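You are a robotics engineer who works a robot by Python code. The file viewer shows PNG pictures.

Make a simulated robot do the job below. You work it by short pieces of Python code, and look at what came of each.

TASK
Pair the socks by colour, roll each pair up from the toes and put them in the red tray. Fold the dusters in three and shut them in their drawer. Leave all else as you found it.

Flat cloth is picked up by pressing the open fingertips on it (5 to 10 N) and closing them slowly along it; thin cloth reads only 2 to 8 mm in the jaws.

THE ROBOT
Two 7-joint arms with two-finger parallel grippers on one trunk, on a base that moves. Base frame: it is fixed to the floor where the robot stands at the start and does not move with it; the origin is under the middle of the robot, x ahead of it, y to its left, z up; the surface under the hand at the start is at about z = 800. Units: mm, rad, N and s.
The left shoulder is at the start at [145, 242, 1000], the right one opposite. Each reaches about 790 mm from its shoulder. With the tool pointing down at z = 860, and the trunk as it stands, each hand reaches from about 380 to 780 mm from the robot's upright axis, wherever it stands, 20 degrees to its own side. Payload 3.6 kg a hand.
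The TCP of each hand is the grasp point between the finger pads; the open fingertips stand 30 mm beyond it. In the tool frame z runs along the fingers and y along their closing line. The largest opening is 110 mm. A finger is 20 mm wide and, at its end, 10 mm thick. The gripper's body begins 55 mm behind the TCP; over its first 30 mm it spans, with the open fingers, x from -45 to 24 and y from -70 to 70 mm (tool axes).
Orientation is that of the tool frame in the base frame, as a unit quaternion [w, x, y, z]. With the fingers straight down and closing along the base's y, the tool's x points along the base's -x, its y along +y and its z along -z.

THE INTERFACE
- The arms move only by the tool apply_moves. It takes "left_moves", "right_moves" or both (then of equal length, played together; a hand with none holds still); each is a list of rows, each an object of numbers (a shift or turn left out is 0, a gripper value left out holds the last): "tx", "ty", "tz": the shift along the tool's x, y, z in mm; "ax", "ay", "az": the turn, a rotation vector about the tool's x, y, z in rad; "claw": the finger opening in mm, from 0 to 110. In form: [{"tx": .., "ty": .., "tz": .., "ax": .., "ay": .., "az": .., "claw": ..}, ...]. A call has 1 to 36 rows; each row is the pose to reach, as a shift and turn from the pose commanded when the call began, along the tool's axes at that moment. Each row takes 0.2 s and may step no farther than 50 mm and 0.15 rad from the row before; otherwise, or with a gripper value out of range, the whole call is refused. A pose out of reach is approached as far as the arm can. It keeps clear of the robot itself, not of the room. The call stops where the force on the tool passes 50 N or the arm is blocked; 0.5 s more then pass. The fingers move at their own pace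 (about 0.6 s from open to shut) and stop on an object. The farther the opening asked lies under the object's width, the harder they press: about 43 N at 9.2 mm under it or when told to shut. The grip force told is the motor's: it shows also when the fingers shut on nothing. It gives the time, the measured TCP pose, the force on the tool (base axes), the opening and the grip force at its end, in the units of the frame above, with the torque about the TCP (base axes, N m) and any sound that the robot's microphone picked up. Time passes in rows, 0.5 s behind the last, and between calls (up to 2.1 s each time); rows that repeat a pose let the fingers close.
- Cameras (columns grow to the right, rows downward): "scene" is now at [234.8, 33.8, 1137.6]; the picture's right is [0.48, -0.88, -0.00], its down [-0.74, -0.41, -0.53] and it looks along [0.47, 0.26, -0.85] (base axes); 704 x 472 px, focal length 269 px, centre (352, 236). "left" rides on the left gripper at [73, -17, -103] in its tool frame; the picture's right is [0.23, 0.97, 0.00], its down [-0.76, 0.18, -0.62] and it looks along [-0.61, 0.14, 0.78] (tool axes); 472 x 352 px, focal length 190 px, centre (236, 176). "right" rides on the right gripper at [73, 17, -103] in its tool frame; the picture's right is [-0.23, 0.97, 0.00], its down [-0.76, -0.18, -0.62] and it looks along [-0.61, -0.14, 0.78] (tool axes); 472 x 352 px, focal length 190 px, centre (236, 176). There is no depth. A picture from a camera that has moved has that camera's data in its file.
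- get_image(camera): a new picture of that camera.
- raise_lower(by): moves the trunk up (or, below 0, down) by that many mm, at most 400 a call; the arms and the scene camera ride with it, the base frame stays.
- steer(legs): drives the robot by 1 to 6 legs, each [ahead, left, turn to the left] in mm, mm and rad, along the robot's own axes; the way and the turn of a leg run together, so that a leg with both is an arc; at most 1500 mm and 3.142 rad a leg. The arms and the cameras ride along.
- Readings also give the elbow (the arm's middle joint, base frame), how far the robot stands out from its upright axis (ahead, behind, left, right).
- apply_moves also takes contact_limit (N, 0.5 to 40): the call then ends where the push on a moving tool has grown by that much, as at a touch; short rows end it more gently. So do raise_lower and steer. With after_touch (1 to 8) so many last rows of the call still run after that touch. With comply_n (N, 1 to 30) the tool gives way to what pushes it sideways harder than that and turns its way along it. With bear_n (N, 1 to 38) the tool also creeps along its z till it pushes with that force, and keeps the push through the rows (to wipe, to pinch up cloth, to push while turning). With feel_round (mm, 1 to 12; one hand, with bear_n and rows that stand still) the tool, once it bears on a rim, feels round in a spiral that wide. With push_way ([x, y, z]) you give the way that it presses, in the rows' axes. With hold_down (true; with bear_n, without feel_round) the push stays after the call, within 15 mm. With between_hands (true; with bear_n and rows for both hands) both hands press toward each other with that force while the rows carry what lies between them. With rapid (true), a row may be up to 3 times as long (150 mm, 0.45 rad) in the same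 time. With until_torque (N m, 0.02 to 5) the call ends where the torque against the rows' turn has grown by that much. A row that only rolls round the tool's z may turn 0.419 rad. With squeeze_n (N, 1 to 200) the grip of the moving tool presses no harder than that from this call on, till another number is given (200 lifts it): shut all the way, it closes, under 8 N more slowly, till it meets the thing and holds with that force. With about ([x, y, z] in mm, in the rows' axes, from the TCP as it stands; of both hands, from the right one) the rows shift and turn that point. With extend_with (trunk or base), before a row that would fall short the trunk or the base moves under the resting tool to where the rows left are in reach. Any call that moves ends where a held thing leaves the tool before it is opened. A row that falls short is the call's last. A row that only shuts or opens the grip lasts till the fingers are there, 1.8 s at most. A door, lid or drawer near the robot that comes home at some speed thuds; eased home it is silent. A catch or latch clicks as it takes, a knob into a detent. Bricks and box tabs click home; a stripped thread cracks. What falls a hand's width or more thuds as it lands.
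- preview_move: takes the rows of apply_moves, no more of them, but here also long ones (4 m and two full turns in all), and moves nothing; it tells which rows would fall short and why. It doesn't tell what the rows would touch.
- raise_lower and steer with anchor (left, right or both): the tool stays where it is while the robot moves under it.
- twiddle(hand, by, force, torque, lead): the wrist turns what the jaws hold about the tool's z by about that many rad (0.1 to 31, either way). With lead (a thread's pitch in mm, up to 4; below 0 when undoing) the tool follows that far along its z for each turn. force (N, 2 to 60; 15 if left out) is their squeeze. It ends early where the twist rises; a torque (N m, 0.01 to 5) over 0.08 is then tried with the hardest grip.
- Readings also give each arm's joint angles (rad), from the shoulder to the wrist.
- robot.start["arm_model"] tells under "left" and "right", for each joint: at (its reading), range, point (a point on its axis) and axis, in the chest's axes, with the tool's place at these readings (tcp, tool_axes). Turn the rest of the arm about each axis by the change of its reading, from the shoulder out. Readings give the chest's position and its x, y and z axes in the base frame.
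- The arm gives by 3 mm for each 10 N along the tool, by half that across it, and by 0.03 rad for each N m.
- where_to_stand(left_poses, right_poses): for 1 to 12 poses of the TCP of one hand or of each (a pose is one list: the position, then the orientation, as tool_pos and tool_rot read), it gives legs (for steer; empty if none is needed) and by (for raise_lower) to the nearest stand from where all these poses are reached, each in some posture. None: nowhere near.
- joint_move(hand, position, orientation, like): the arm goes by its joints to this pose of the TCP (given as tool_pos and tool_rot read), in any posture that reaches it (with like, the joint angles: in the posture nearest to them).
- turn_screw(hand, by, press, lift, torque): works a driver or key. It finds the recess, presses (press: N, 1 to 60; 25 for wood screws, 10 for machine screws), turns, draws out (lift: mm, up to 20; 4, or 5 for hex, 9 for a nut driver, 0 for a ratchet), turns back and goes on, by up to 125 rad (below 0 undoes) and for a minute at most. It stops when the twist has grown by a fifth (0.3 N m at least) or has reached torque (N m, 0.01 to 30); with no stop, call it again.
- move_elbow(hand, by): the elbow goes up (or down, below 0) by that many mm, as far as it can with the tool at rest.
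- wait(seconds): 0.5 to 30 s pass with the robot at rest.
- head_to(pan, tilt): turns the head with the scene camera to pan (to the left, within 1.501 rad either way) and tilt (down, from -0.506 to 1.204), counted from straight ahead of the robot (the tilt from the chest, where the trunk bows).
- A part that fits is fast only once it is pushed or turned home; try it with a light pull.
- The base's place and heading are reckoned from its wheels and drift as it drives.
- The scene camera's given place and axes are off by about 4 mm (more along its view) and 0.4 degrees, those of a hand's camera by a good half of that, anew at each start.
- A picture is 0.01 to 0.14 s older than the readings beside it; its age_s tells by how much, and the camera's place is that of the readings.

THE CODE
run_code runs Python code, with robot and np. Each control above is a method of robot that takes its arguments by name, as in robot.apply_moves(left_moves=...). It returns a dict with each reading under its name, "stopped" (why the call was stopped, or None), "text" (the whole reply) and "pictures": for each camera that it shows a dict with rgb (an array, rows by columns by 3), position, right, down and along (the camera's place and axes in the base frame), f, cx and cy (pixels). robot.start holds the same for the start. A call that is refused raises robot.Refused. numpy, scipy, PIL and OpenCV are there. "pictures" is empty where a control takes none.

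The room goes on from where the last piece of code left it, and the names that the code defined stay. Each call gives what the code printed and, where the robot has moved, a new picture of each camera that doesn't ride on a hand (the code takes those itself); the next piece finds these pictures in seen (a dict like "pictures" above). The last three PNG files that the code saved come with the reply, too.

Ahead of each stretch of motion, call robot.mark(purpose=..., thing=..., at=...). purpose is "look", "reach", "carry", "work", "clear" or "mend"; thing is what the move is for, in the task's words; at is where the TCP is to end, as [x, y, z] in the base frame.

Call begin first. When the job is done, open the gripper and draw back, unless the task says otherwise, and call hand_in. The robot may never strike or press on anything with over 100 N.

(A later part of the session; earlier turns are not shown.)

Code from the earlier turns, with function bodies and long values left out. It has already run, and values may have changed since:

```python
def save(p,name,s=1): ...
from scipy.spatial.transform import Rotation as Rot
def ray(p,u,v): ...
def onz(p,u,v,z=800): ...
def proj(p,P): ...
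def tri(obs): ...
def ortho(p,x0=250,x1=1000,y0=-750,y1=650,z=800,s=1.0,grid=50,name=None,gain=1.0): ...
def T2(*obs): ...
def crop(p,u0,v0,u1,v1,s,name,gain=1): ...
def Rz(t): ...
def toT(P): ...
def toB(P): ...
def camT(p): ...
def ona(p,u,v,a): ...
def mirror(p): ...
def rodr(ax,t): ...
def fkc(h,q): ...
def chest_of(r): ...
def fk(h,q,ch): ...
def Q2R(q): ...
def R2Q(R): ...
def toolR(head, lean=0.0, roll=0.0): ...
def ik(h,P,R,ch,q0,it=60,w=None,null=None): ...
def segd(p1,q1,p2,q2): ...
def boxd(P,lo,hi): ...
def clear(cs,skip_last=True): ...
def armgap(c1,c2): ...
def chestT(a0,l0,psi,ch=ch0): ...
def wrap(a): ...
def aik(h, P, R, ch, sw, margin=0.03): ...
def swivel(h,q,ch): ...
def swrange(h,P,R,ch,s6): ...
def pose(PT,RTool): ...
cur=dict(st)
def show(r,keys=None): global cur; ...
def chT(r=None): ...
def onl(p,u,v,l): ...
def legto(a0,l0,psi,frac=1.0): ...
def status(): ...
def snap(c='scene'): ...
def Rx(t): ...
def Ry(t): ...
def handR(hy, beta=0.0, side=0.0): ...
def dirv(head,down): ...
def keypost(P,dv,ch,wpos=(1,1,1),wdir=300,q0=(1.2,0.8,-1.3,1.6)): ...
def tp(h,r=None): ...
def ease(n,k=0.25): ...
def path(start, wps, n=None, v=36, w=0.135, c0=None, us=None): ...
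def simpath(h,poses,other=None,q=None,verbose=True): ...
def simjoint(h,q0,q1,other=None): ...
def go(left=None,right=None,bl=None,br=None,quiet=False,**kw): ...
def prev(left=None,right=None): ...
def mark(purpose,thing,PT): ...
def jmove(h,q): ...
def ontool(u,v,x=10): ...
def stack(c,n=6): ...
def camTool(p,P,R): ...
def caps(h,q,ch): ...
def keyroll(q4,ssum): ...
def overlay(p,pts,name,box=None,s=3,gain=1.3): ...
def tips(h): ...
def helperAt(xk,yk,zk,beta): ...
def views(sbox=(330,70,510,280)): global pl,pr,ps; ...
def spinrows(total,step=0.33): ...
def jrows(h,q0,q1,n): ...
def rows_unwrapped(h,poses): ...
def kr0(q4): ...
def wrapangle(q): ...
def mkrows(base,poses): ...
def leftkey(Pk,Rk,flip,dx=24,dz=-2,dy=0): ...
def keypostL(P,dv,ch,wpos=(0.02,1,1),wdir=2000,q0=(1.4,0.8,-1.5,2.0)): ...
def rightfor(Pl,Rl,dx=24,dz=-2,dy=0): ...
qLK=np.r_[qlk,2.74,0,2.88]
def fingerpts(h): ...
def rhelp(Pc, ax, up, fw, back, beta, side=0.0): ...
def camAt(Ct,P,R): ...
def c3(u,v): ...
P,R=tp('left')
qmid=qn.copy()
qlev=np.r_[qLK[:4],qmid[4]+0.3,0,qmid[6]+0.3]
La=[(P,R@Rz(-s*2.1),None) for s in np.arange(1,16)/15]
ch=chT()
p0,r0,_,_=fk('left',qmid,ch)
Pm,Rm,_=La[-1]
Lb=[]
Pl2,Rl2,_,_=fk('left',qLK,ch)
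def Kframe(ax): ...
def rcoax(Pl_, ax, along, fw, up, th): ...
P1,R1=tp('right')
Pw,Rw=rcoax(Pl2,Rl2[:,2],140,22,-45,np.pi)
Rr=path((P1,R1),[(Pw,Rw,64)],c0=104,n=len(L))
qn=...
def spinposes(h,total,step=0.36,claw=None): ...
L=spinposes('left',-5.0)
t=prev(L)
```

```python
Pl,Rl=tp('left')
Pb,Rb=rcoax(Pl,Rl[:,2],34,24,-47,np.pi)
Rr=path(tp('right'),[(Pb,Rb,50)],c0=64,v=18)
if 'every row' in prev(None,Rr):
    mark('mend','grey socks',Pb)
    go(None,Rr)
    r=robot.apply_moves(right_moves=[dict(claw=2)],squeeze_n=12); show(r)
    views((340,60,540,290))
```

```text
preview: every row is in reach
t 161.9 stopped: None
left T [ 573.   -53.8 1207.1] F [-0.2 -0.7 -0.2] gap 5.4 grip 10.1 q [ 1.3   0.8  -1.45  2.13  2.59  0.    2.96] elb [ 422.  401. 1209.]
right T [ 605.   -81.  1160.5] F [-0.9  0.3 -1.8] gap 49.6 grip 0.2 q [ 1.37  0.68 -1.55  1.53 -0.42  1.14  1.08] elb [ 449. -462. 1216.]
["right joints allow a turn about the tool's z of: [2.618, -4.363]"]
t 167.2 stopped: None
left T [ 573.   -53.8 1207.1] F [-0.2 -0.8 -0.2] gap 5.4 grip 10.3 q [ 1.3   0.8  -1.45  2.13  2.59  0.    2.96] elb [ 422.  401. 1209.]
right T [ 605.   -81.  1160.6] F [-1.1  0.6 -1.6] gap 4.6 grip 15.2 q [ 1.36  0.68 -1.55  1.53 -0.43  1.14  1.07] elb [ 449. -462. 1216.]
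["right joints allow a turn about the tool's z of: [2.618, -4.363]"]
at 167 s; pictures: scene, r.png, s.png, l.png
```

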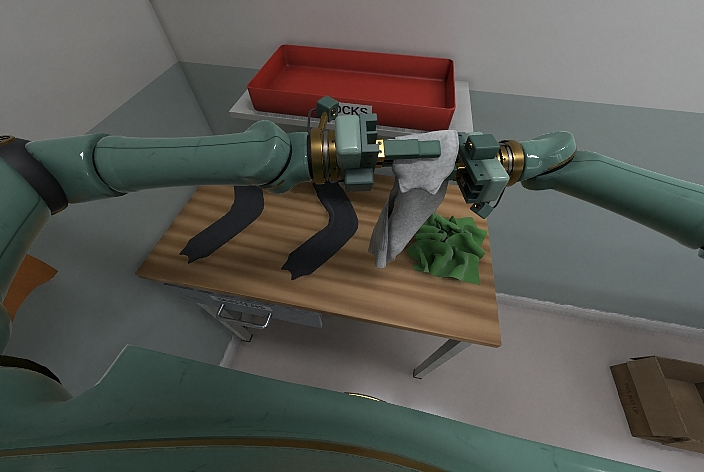

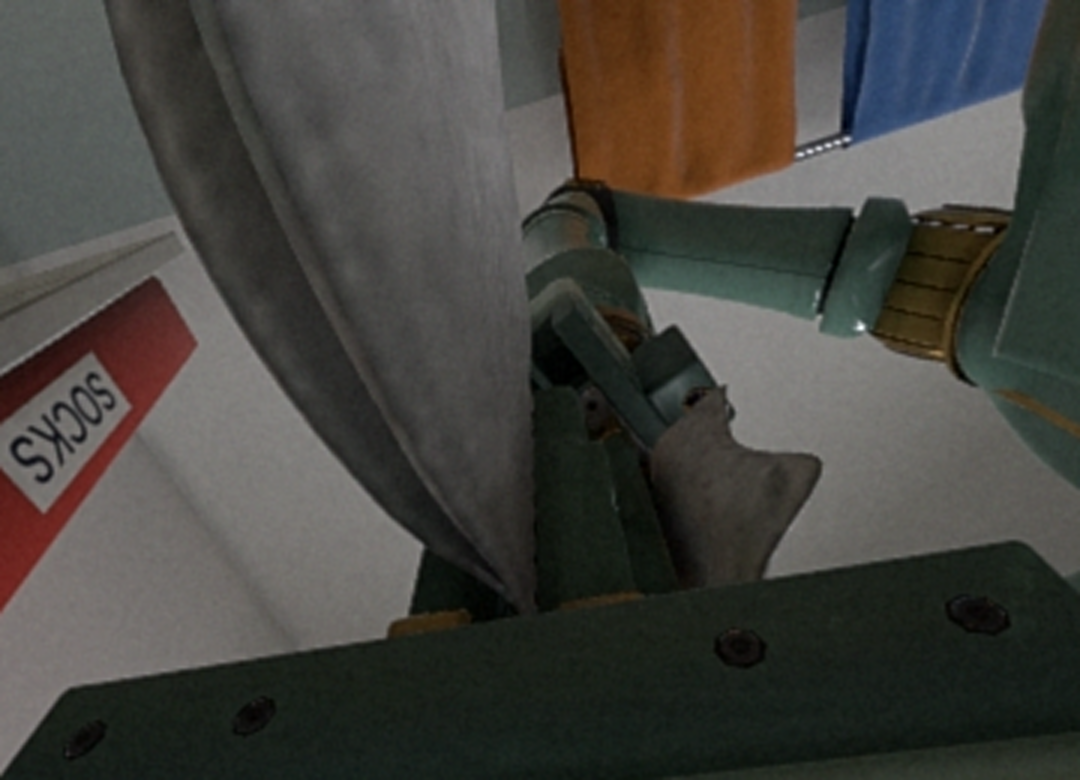

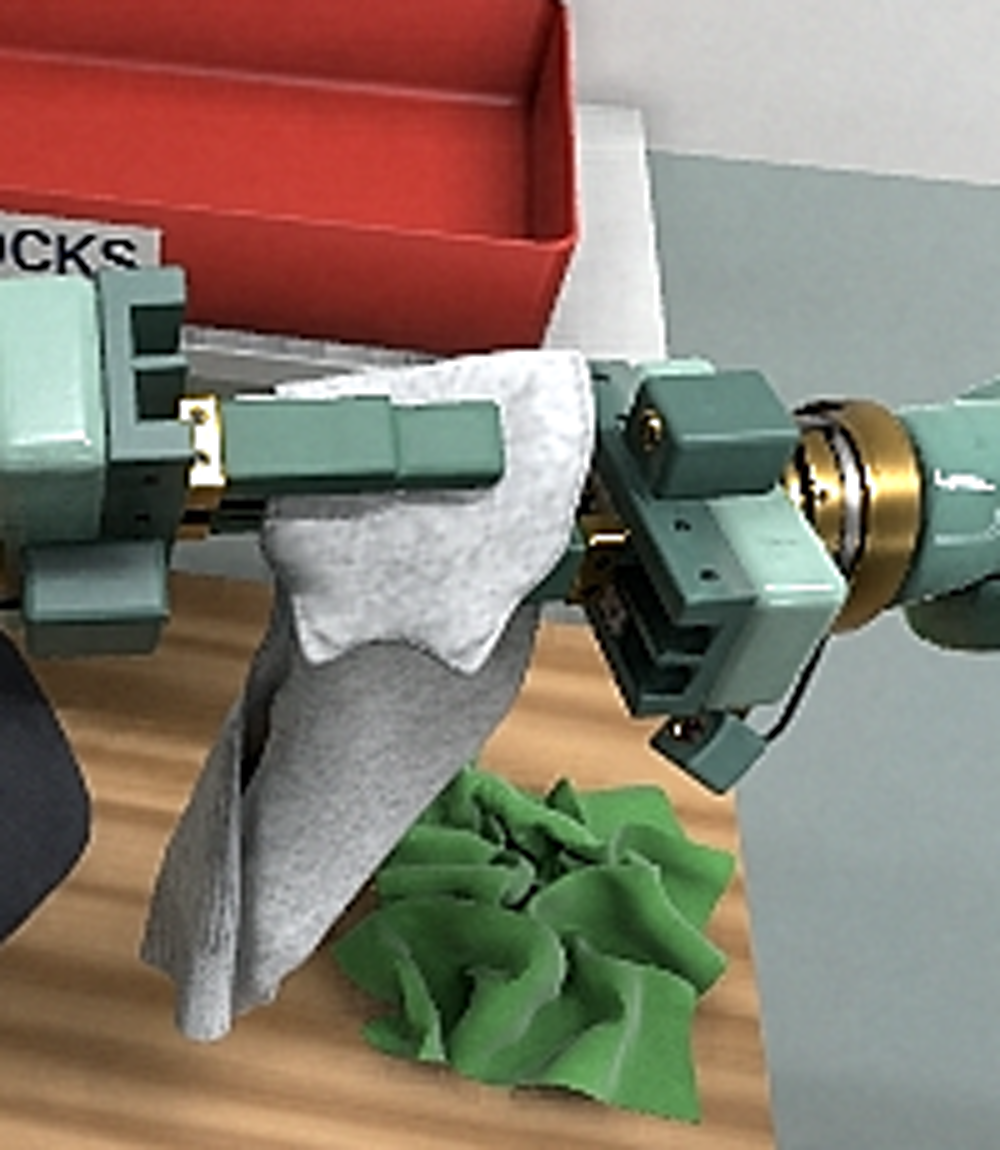

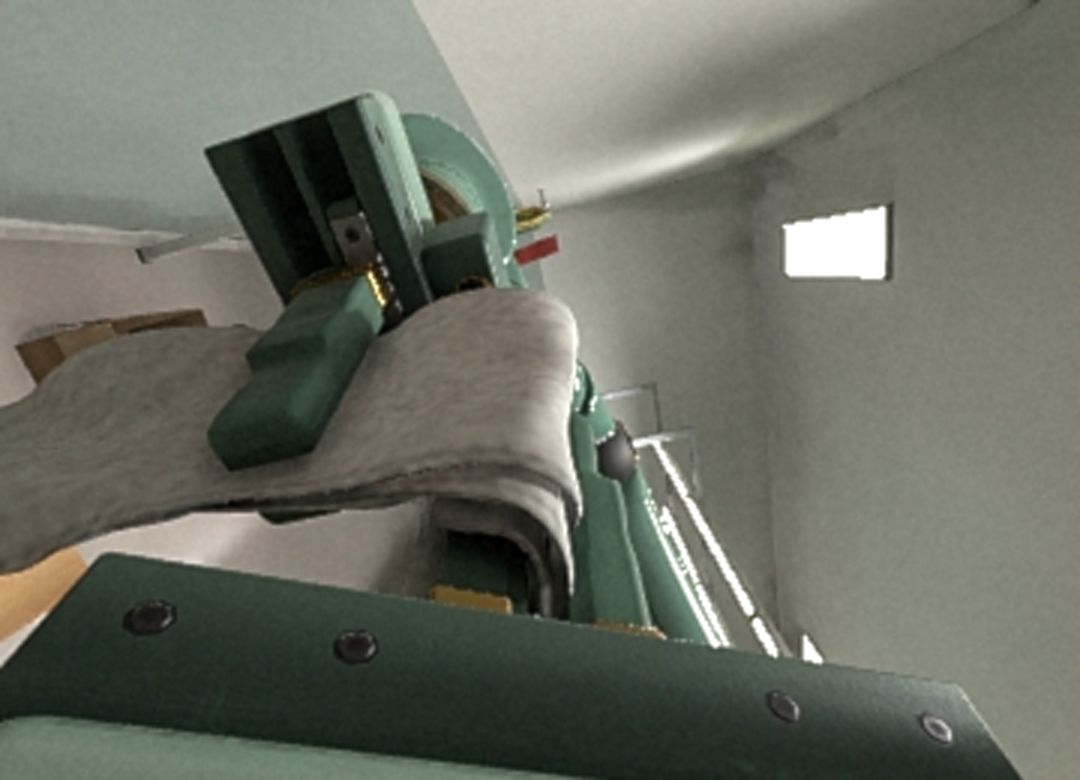

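```python
P,R=tp('right'); ax=Rl[:,2]
Pa,Ra=rcoax(Pl,ax,110,24,-42,np.pi+0.15); Pb,Rb=rcoax(Pl,ax,138,34,20,np.pi+0.8); Pc,Rc=rcoax(Pl,ax,135,48,72,np.pi+1.3)
Rr=[(P,R,None)]*2+path((P,R),[(Pa,Ra,None),(Pb,Rb,None),(Pc,Rc,None)],v=18)
n=len(Rr); k=n-10
L=[(Pl,Rl,28)]*k+[(Pl,Rl@Rz(1.1*s),28+30*s) for s in np.arange(1,11)/10]
simpath('right',Rr)
if 'every row' in prev(L,Rr):
    mark('mend','grey socks',Pc)
    go(L,Rr); status()
    views((340,20,560,290))
```

```text
sim right 19 rows err 0.0 gap 25 {'shelf': 44, 'tray': 66} qend [ 1.44  0.74 -1.24  1.32 -0.7   1.54 -0.02]
preview: every row is in reach
t 171.6 stopped: None
left T [ 573.6  -54.1 1206.8] F [-0.  -0.2  0. ] gap 58.4 grip 0.1 q [ 1.28  0.8  -1.44  2.13  2.05 -0.02  2.4 ] elb [ 422.  401. 1206.]
right T [ 654.9 -170.3 1281.1] F [-1.1  0.4 -1.5] gap 4.6 grip 15.1 q [ 1.45  0.74 -1.24  1.32 -0.7   1.54 -0.02] elb [ 445. -478. 1247.]
["left joints allow a turn about the tool's z of: [5.76, -1.396]", "right joints allow a turn about the tool's z of: [3.665, -3.142]"]
left swivel -8 {'shelf': 136, 'tray': 142, 'brL': 322, 'brR': 288, 'wallL': 138, 'wallB': 360, 'table': 346, 'towel': 53}
right swivel -14 {'shelf': 124, 'tray': 125, 'brL': 491, 'brR': 175, 'wallL': 737, 'wallB': 216, 'table': 403, 'towel': 676}
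gap 100 base [147. -44.   0.] -0.001
at 172 s; pictures: scene, r.png, s.png, l.png
```

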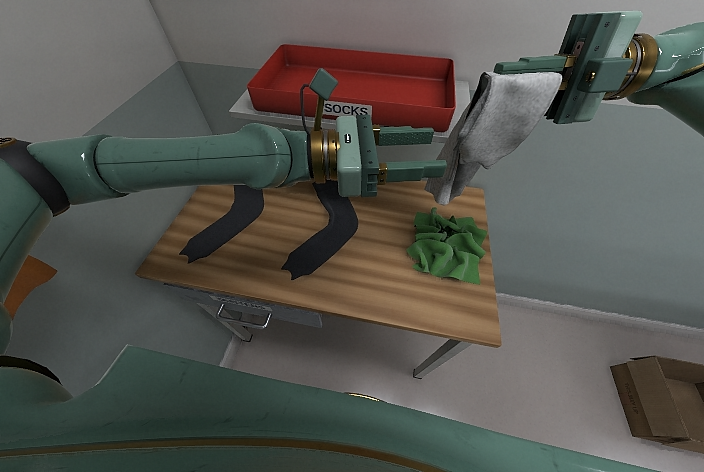

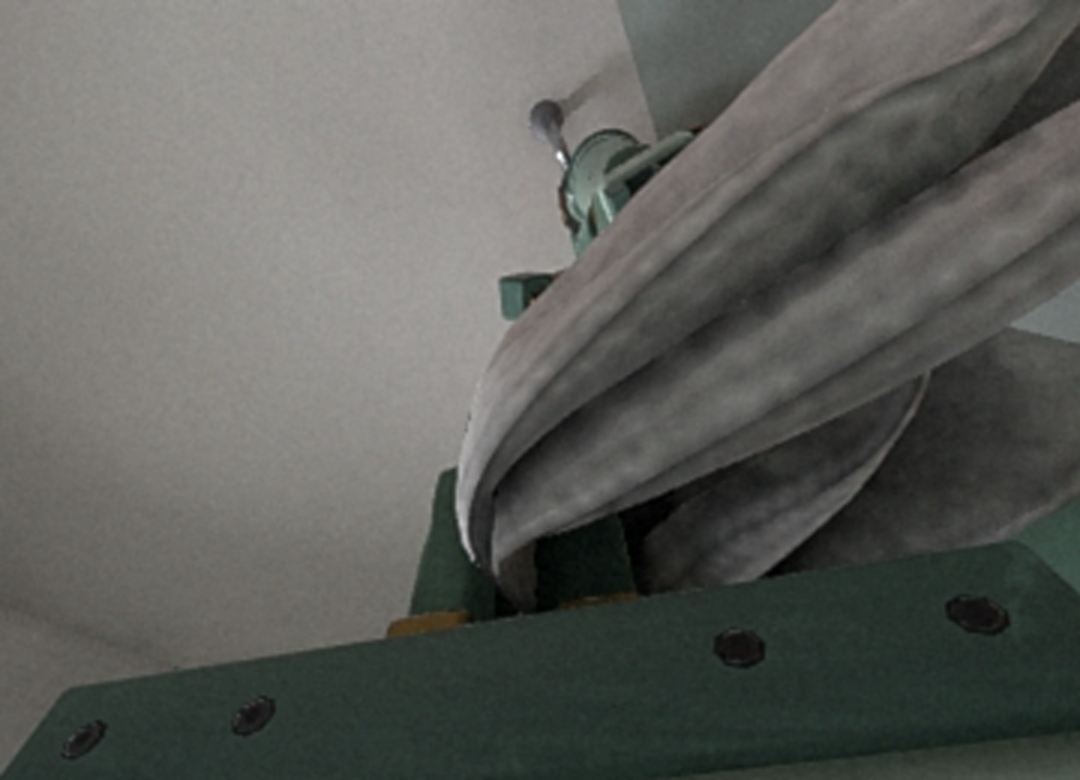

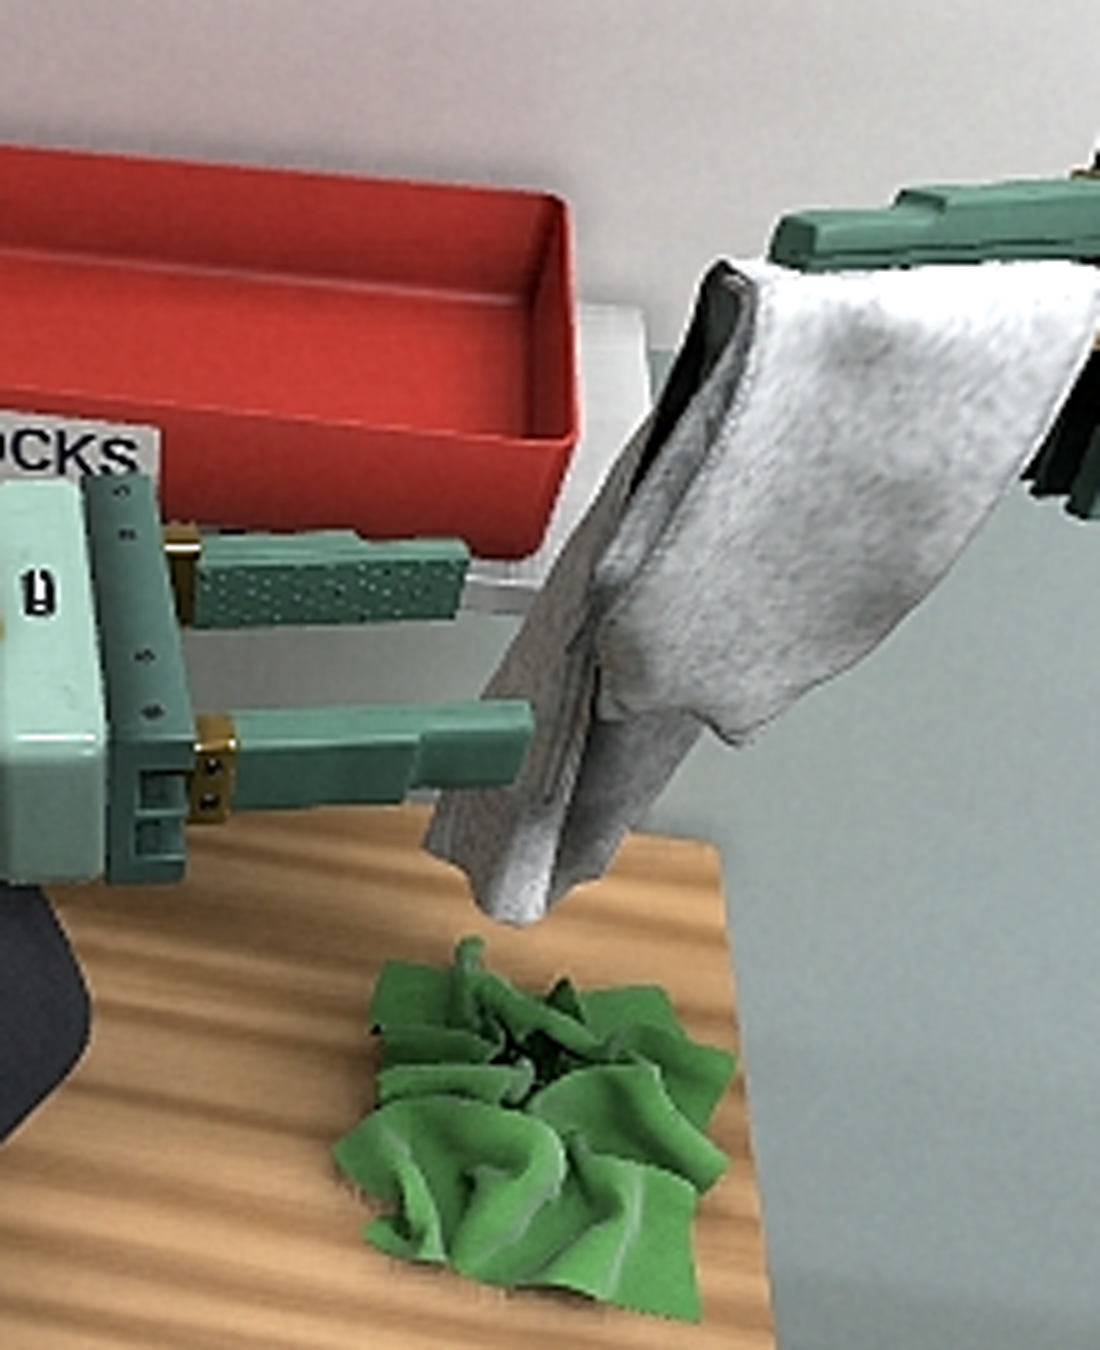

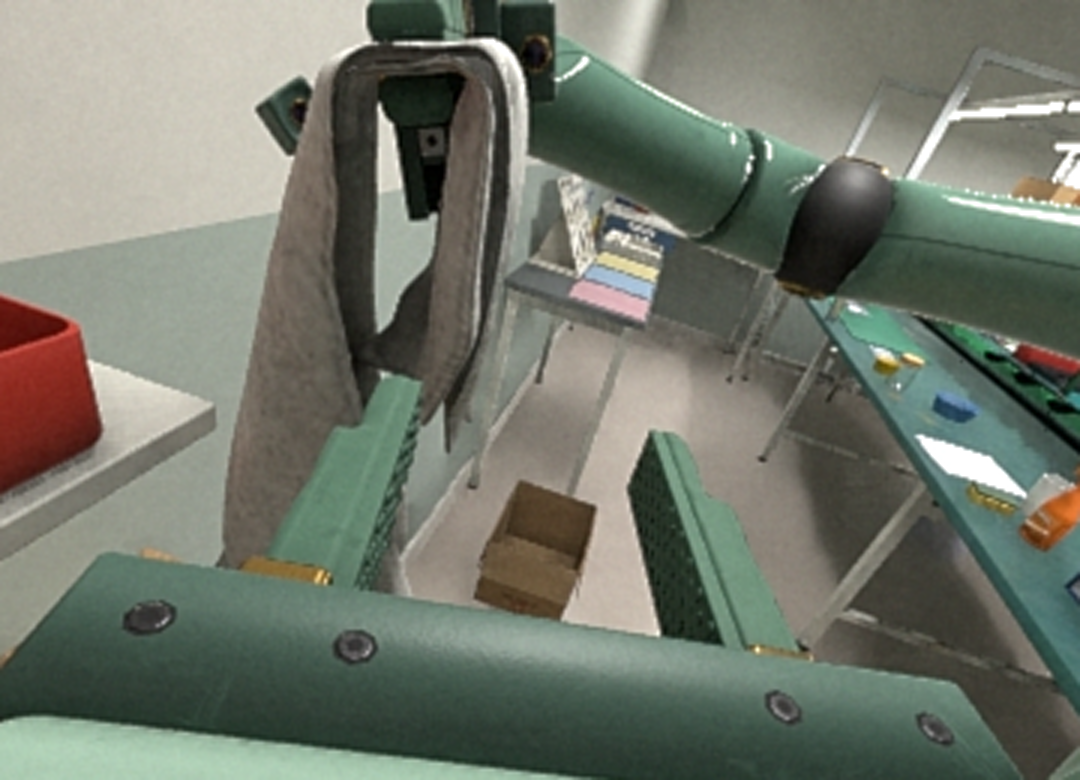

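```python
pl=stack('left',4); overlay(pl,[],'l.png',(130,0,260,180),7,1.6)
ps=stack('scene',4); overlay(ps,[],'s.png',(420,55,570,215),7,1.3)
pr=stack('right',4); overlay(pr,[],'r.png',(180,0,472,220),4.5,2.0)
K=Kframe(Rl[:,2])
def kc(X): return (K.T@(np.asarray(X)-Pl)).round(1)
print('right TCP',kc(tp('right')[0]))
for nm,a,b in [('upper left spike',(448,452),(600,718)),('upper right spike',(467,425),(738,746)),('shoulder',(478,360),(600,630))]:
    X,e=tri([(camT(pl),*c3(*a)),(camT(ps),340+b[0]/5,20+b[1]/5)]); print(nm,kc(X),np.round(e,1))
```

```text
right TCP [134.9  48.4  72.4]
upper left spike [ 78.1  20.9 -39. ] [0.2 0.2]
upper right spike [121.3  15.8 -49.3] [1.3 1.3]
shoulder [65.8 15.4 -0. ] [3. 3.]
at 172 s; pictures: l.png, s.png, r.png
```

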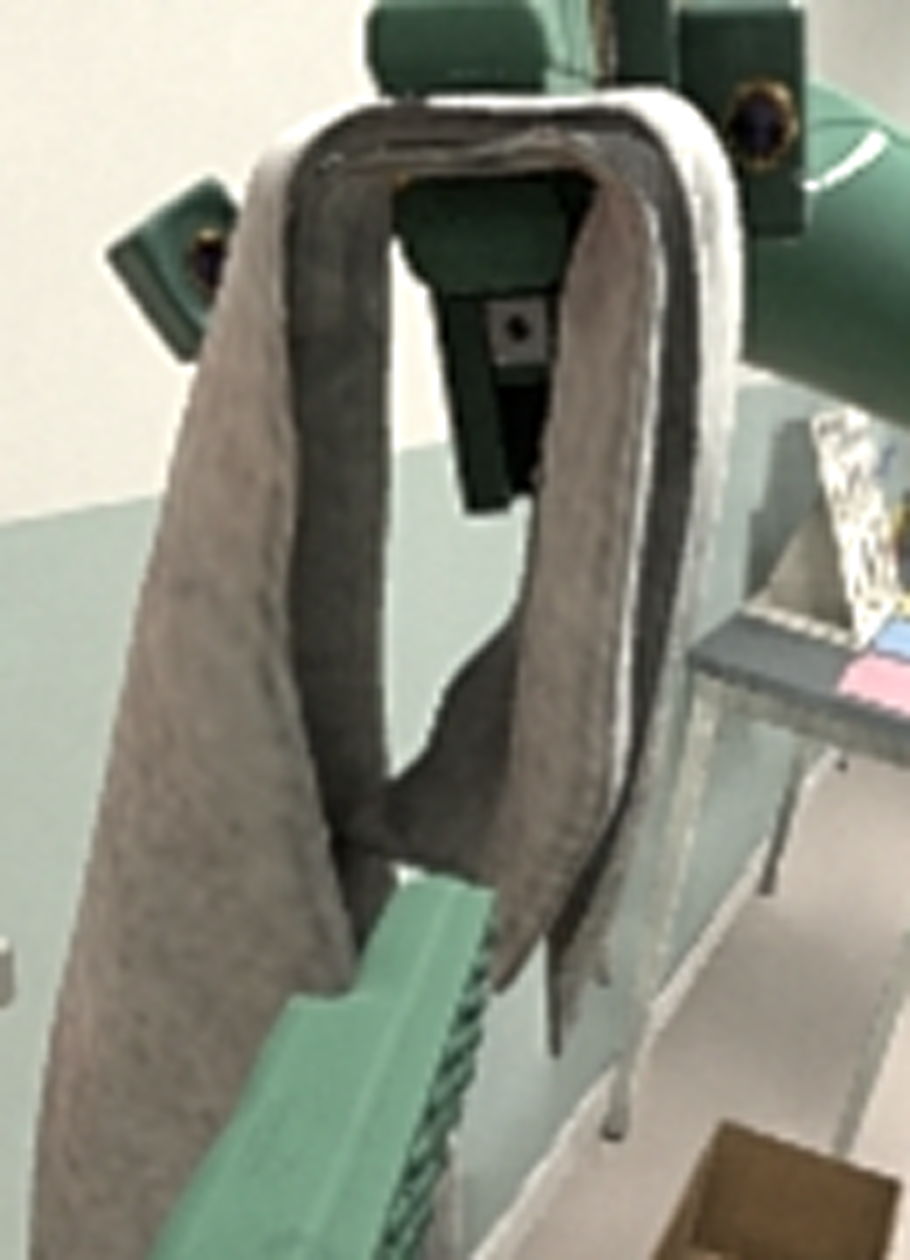

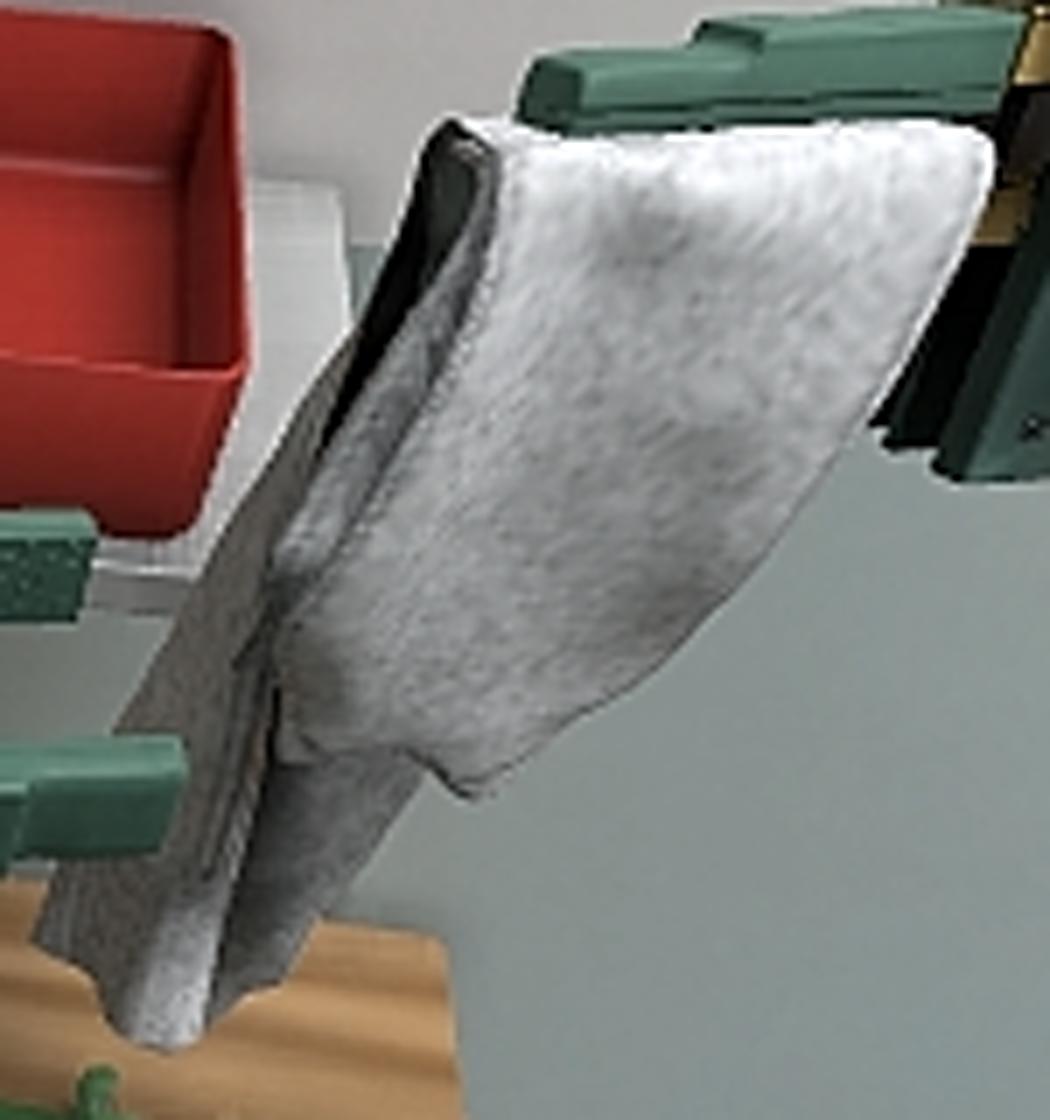

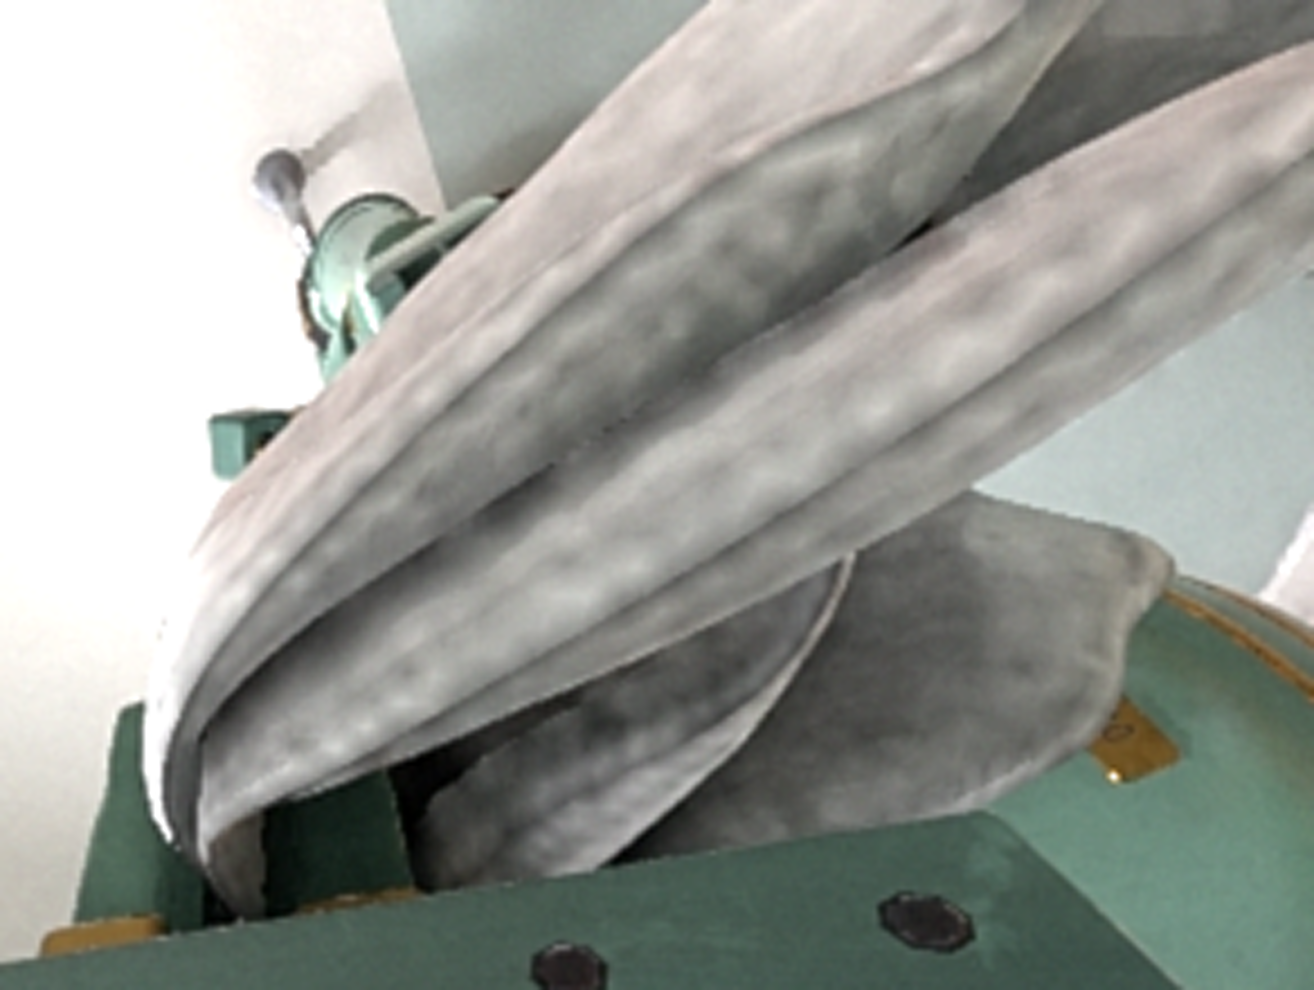

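```python
Pl,Rl=tp('left'); ax=Rl[:,2]; P,R=tp('right')
Pa,Ra=rcoax(Pl,ax,122,26,50,np.pi+1.3); Pb,Rb=rcoax(Pl,ax,38,25,46,np.pi+1.3)
Rr=path((P,R),[(Pa,Ra,None),(Pb,Rb,None)],v=14)
L=[(Pl,Rl,24)]*len(Rr)
simpath('right',Rr)
if 'every row' in prev(L,Rr):
    mark('mend','grey socks',Pb)
    go(L,Rr)
    views((340,20,560,290))
```

```text
sim right 13 rows err 0.0 gap 24 {'shelf': 77, 'tray': 66} qend [ 1.36  0.7  -1.26  1.61 -0.63  1.14  0.13]
preview: every row is in reach
t 175.5 stopped: None
left T [ 573.7  -54.4 1207.1] F [-0.5 -0.4  0.1] gap 25.1 grip 0.0 q [ 1.29  0.8  -1.44  2.13  2.05 -0.01  2.4 ] elb [ 422.  400. 1207.]
right T [ 607.5  -83.4 1252.9] F [-0.8  0.9 -1.6] gap 4.6 grip 14.8 q [ 1.35  0.7  -1.24  1.61 -0.64  1.14  0.15] elb [ 448. -467. 1221.]
["left joints allow a turn about the tool's z of: [5.76, -1.396]", "right joints allow a turn about the tool's z of: [3.84, -3.316]"]
at 177 s; pictures: scene, r.png, s.png, l.png
```

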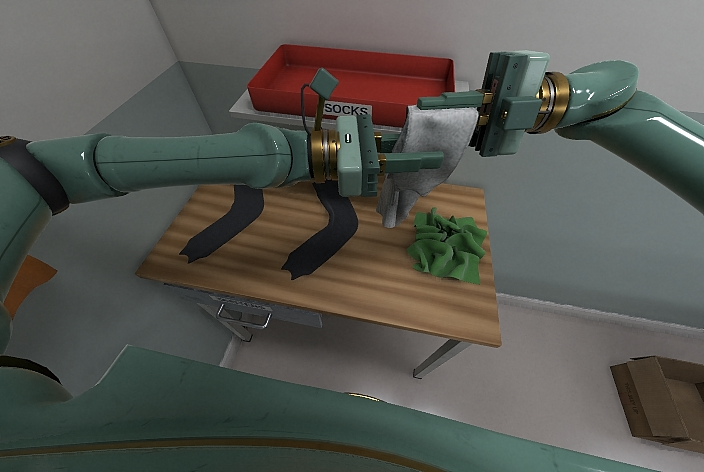

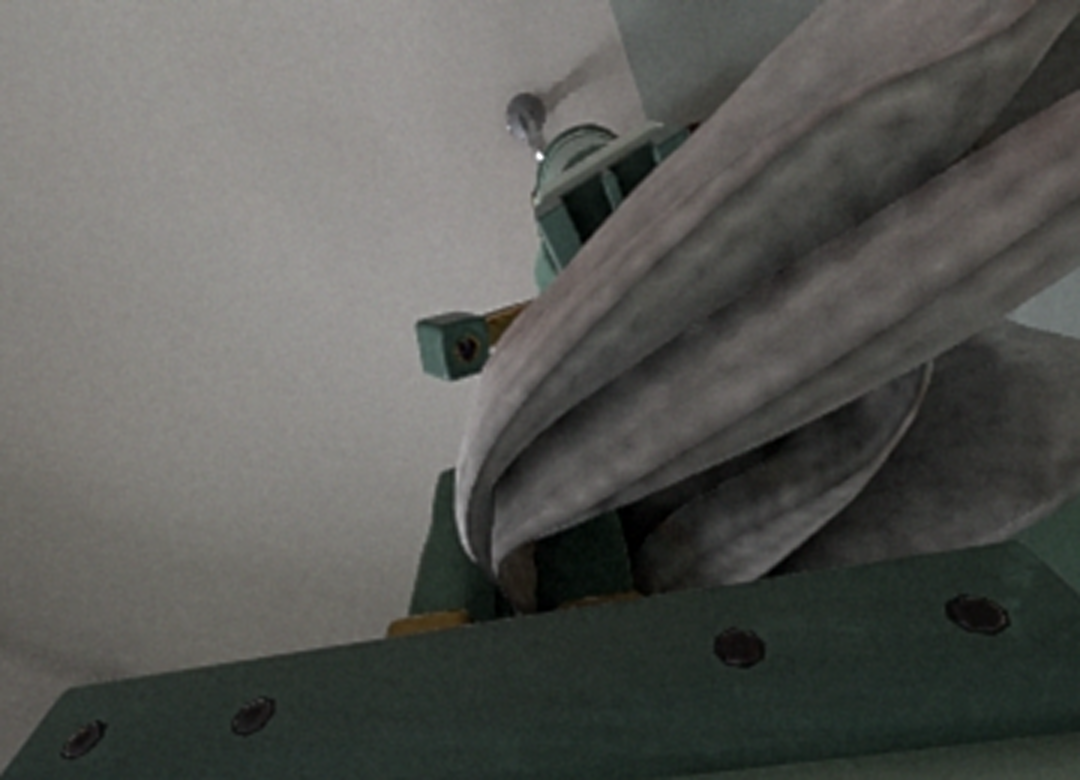

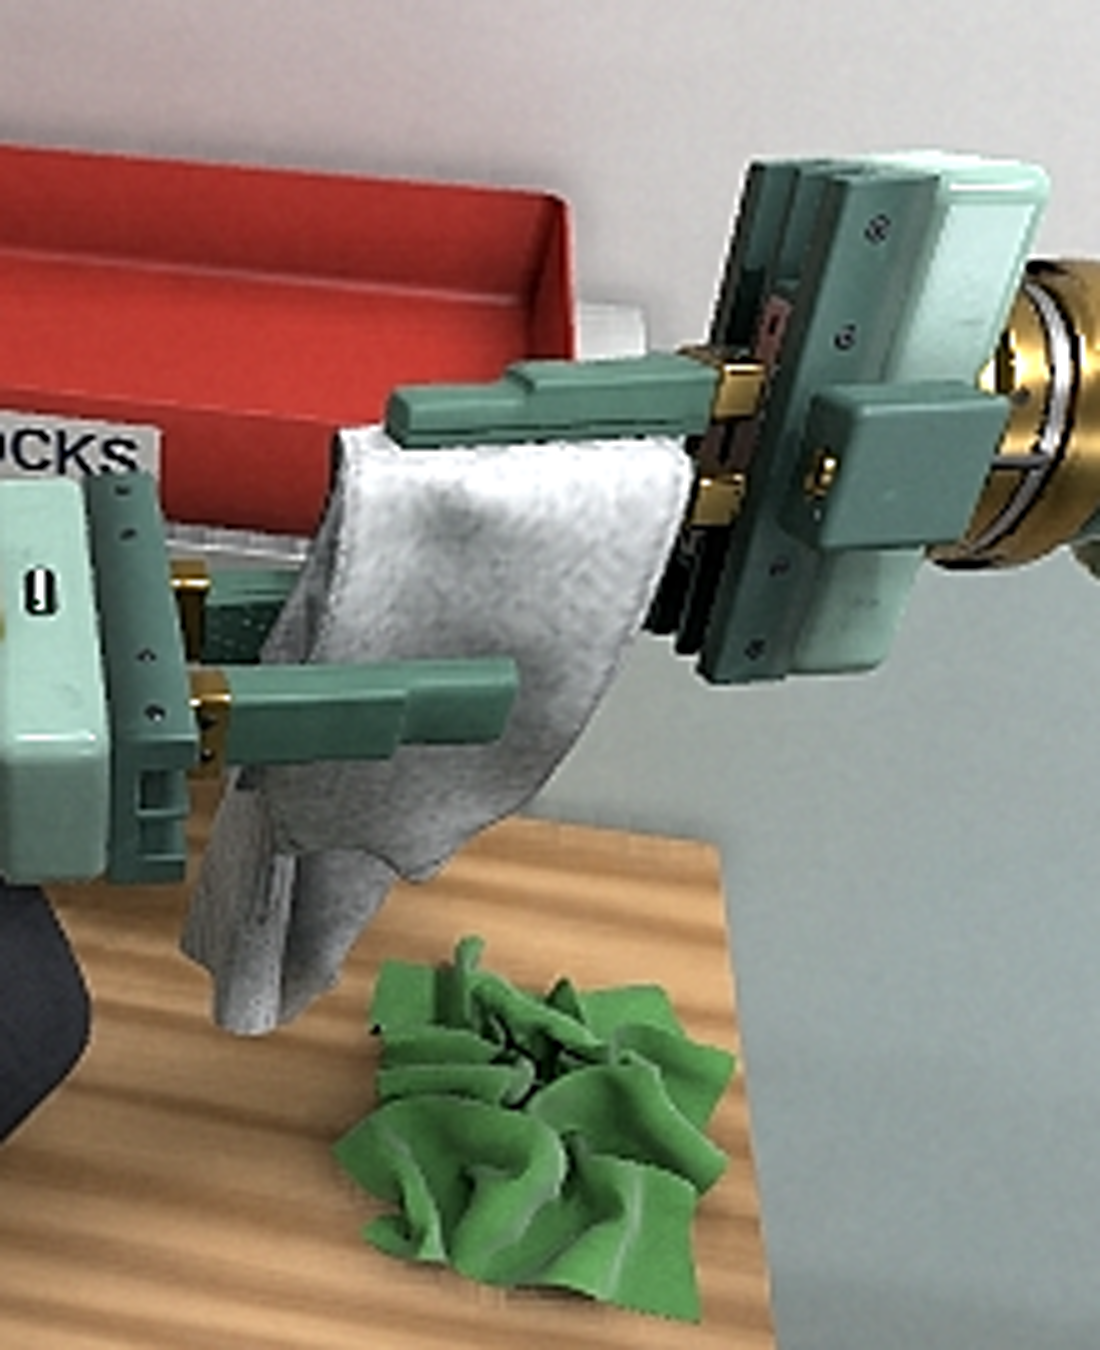

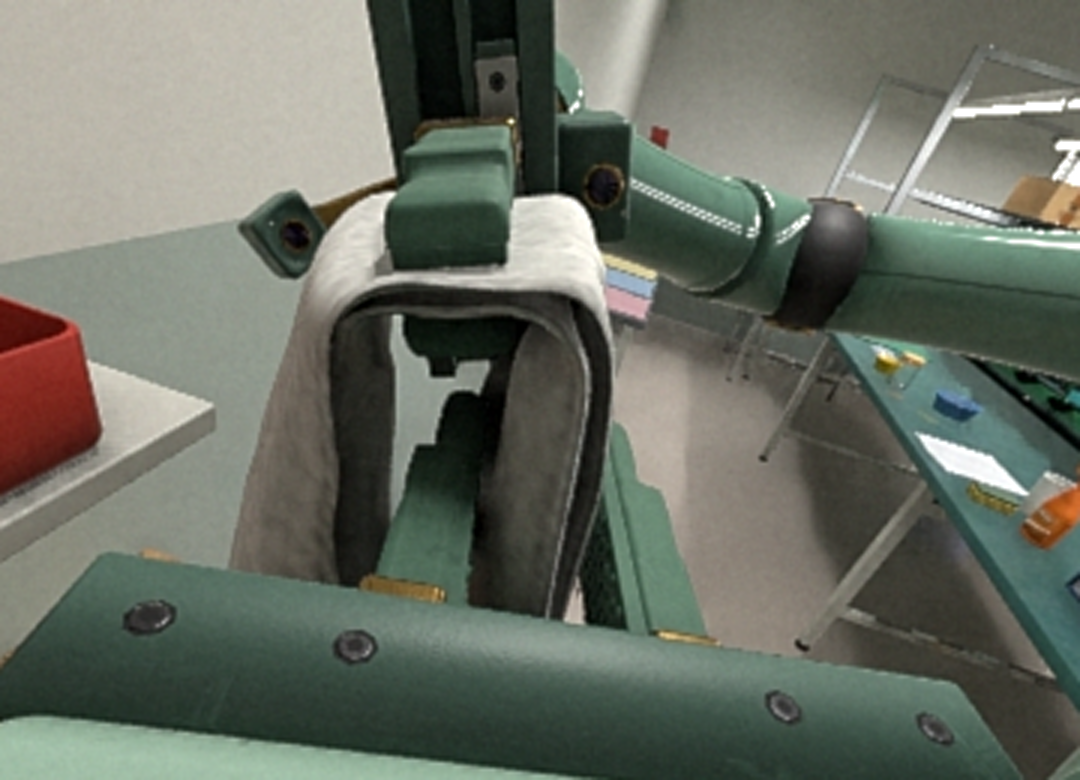

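```python
import inspect
status()
```

```text
left swivel -8 {'shelf': 136, 'tray': 142, 'brL': 322, 'brR': 288, 'wallL': 138, 'wallB': 360, 'table': 346, 'towel': 53}
right swivel -15 {'shelf': 78, 'tray': 67, 'brL': 436, 'brR': 166, 'wallL': 650, 'wallB': 265, 'table': 374, 'towel': 579}
gap 24 base [147. -44.   0.] -0.001
at 177 s; pictures: none, as the robot has not moved
```

```python
views()
print(tp('left')[0],tp('right')[0],Pl,ax, cur['left_opening'] if 'left_opening' in cur else list(cur.keys()))
```

```text
[ 573.73362407  -54.36918806 1207.1       ] [ 607.51522443  -83.44999749 1252.9       ] [ 573.64210648  -54.08348799 1206.8       ] [ 0.25518491 -0.96681531  0.01219912] ['stopped', 'text', 'time_s', 'left_tool_pos', 'left_tool_rot', 'left_contact_force', 'left_moment', 'left_finger_gap', 'left_gripper_force', 'left_joint angles', 'left_elbow', 'right_tool_pos', 'right_tool_rot', 'right_contact_force', 'right_moment', 'right_finger_gap', 'right_gripper_force', 'right_joint angles', 'right_elbow', "left joints allow a turn about the tool's z of", "right joints allow a turn about the tool's z of", 'trunk travel left (down, up)', 'robot x, y, heading', 'stands out', 'chest position', 'chest axes', 'head pan, tilt', 'pictures']
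at 177 s; pictures: r.png, s.png, l.png
```

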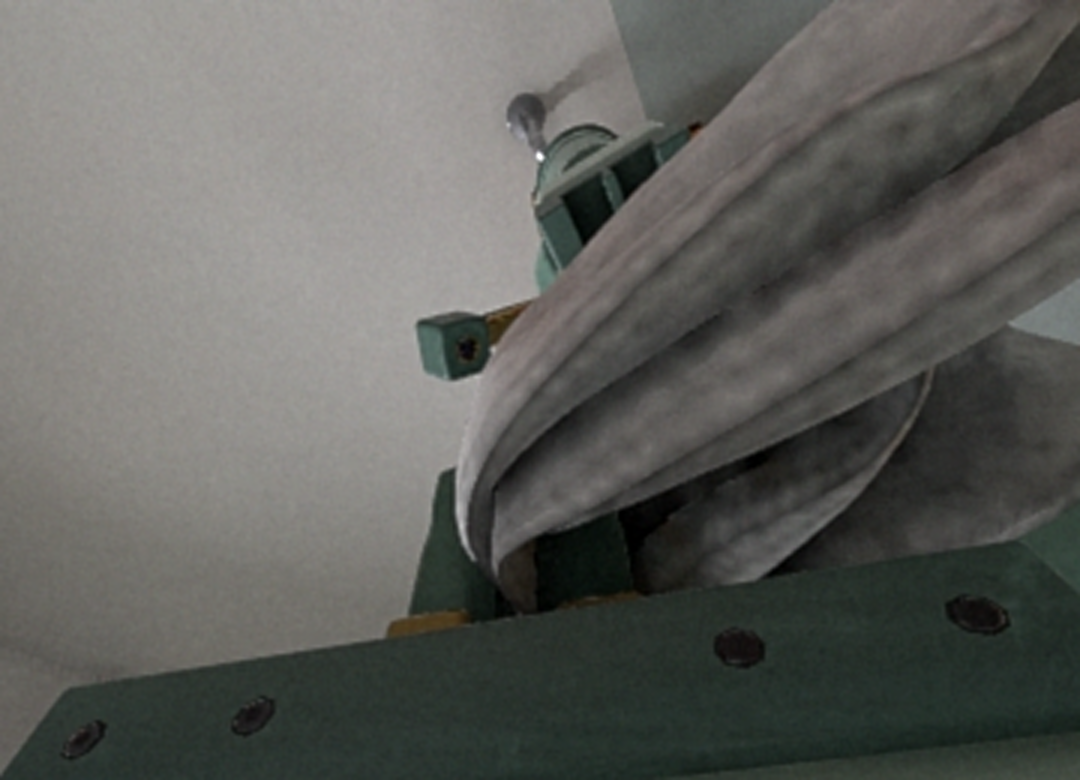

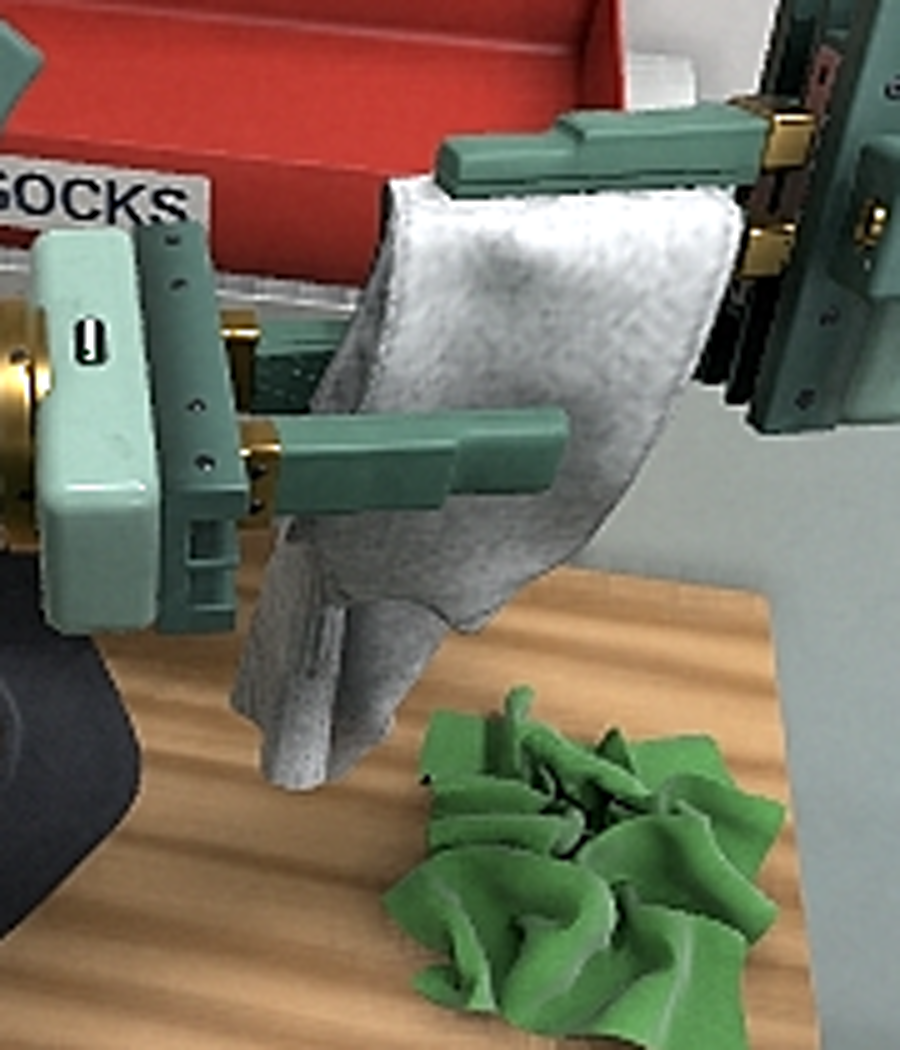

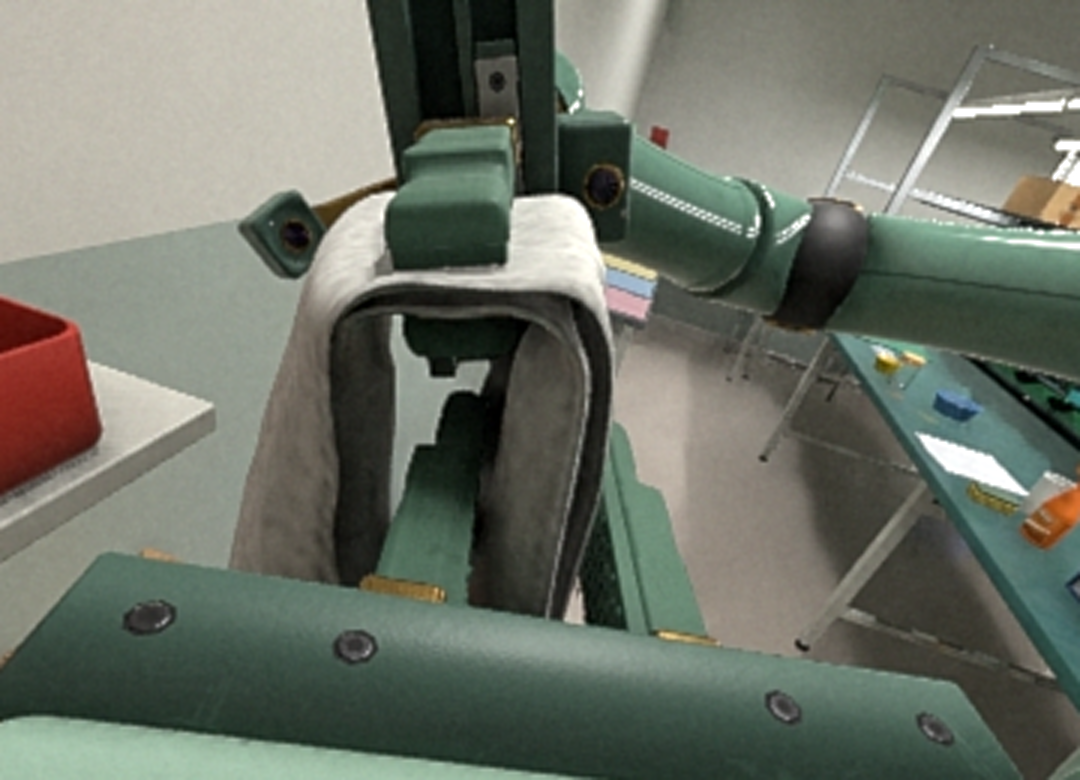

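```python
Pl,Rl=tp('left'); ax=Rl[:,2]; K=Kframe(ax)
Pr,Rr=rcoax(Pl,ax,37,25,88,np.pi+1.3)
mark('work','grey socks: bring the toe tips into the rolling hand',Pr)
gr=path(tp('right'),[(Pr,Rr,None)],n=7)
gl=[(Pl,Rl,c) for c in np.linspace(25,13,8)[1:]]
prev(gl,gr)
r=go(gl,gr)
views()
```

```text
preview: every row is in reach
t 178.4 stopped: None
left T [ 574.   -53.6 1206.3] F [-0.4 -0.3  0. ] gap 13.1 grip 0.1 q [ 1.28  0.8  -1.43  2.12  2.05 -0.02  2.4 ] elb [ 421.  401. 1206.]
right T [ 607.   -83.  1295.8] F [-1.2  0.5 -2. ] gap 4.6 grip 15.0 q [ 1.44  0.7  -1.24  1.62 -0.61  1.13  0.22] elb [ 453. -466. 1245.]
["left joints allow a turn about the tool's z of: [5.76, -1.396]", "right joints allow a turn about the tool's z of: [3.665, -3.491]"]
at 179 s; pictures: scene, r.png, s.png, l.png
```

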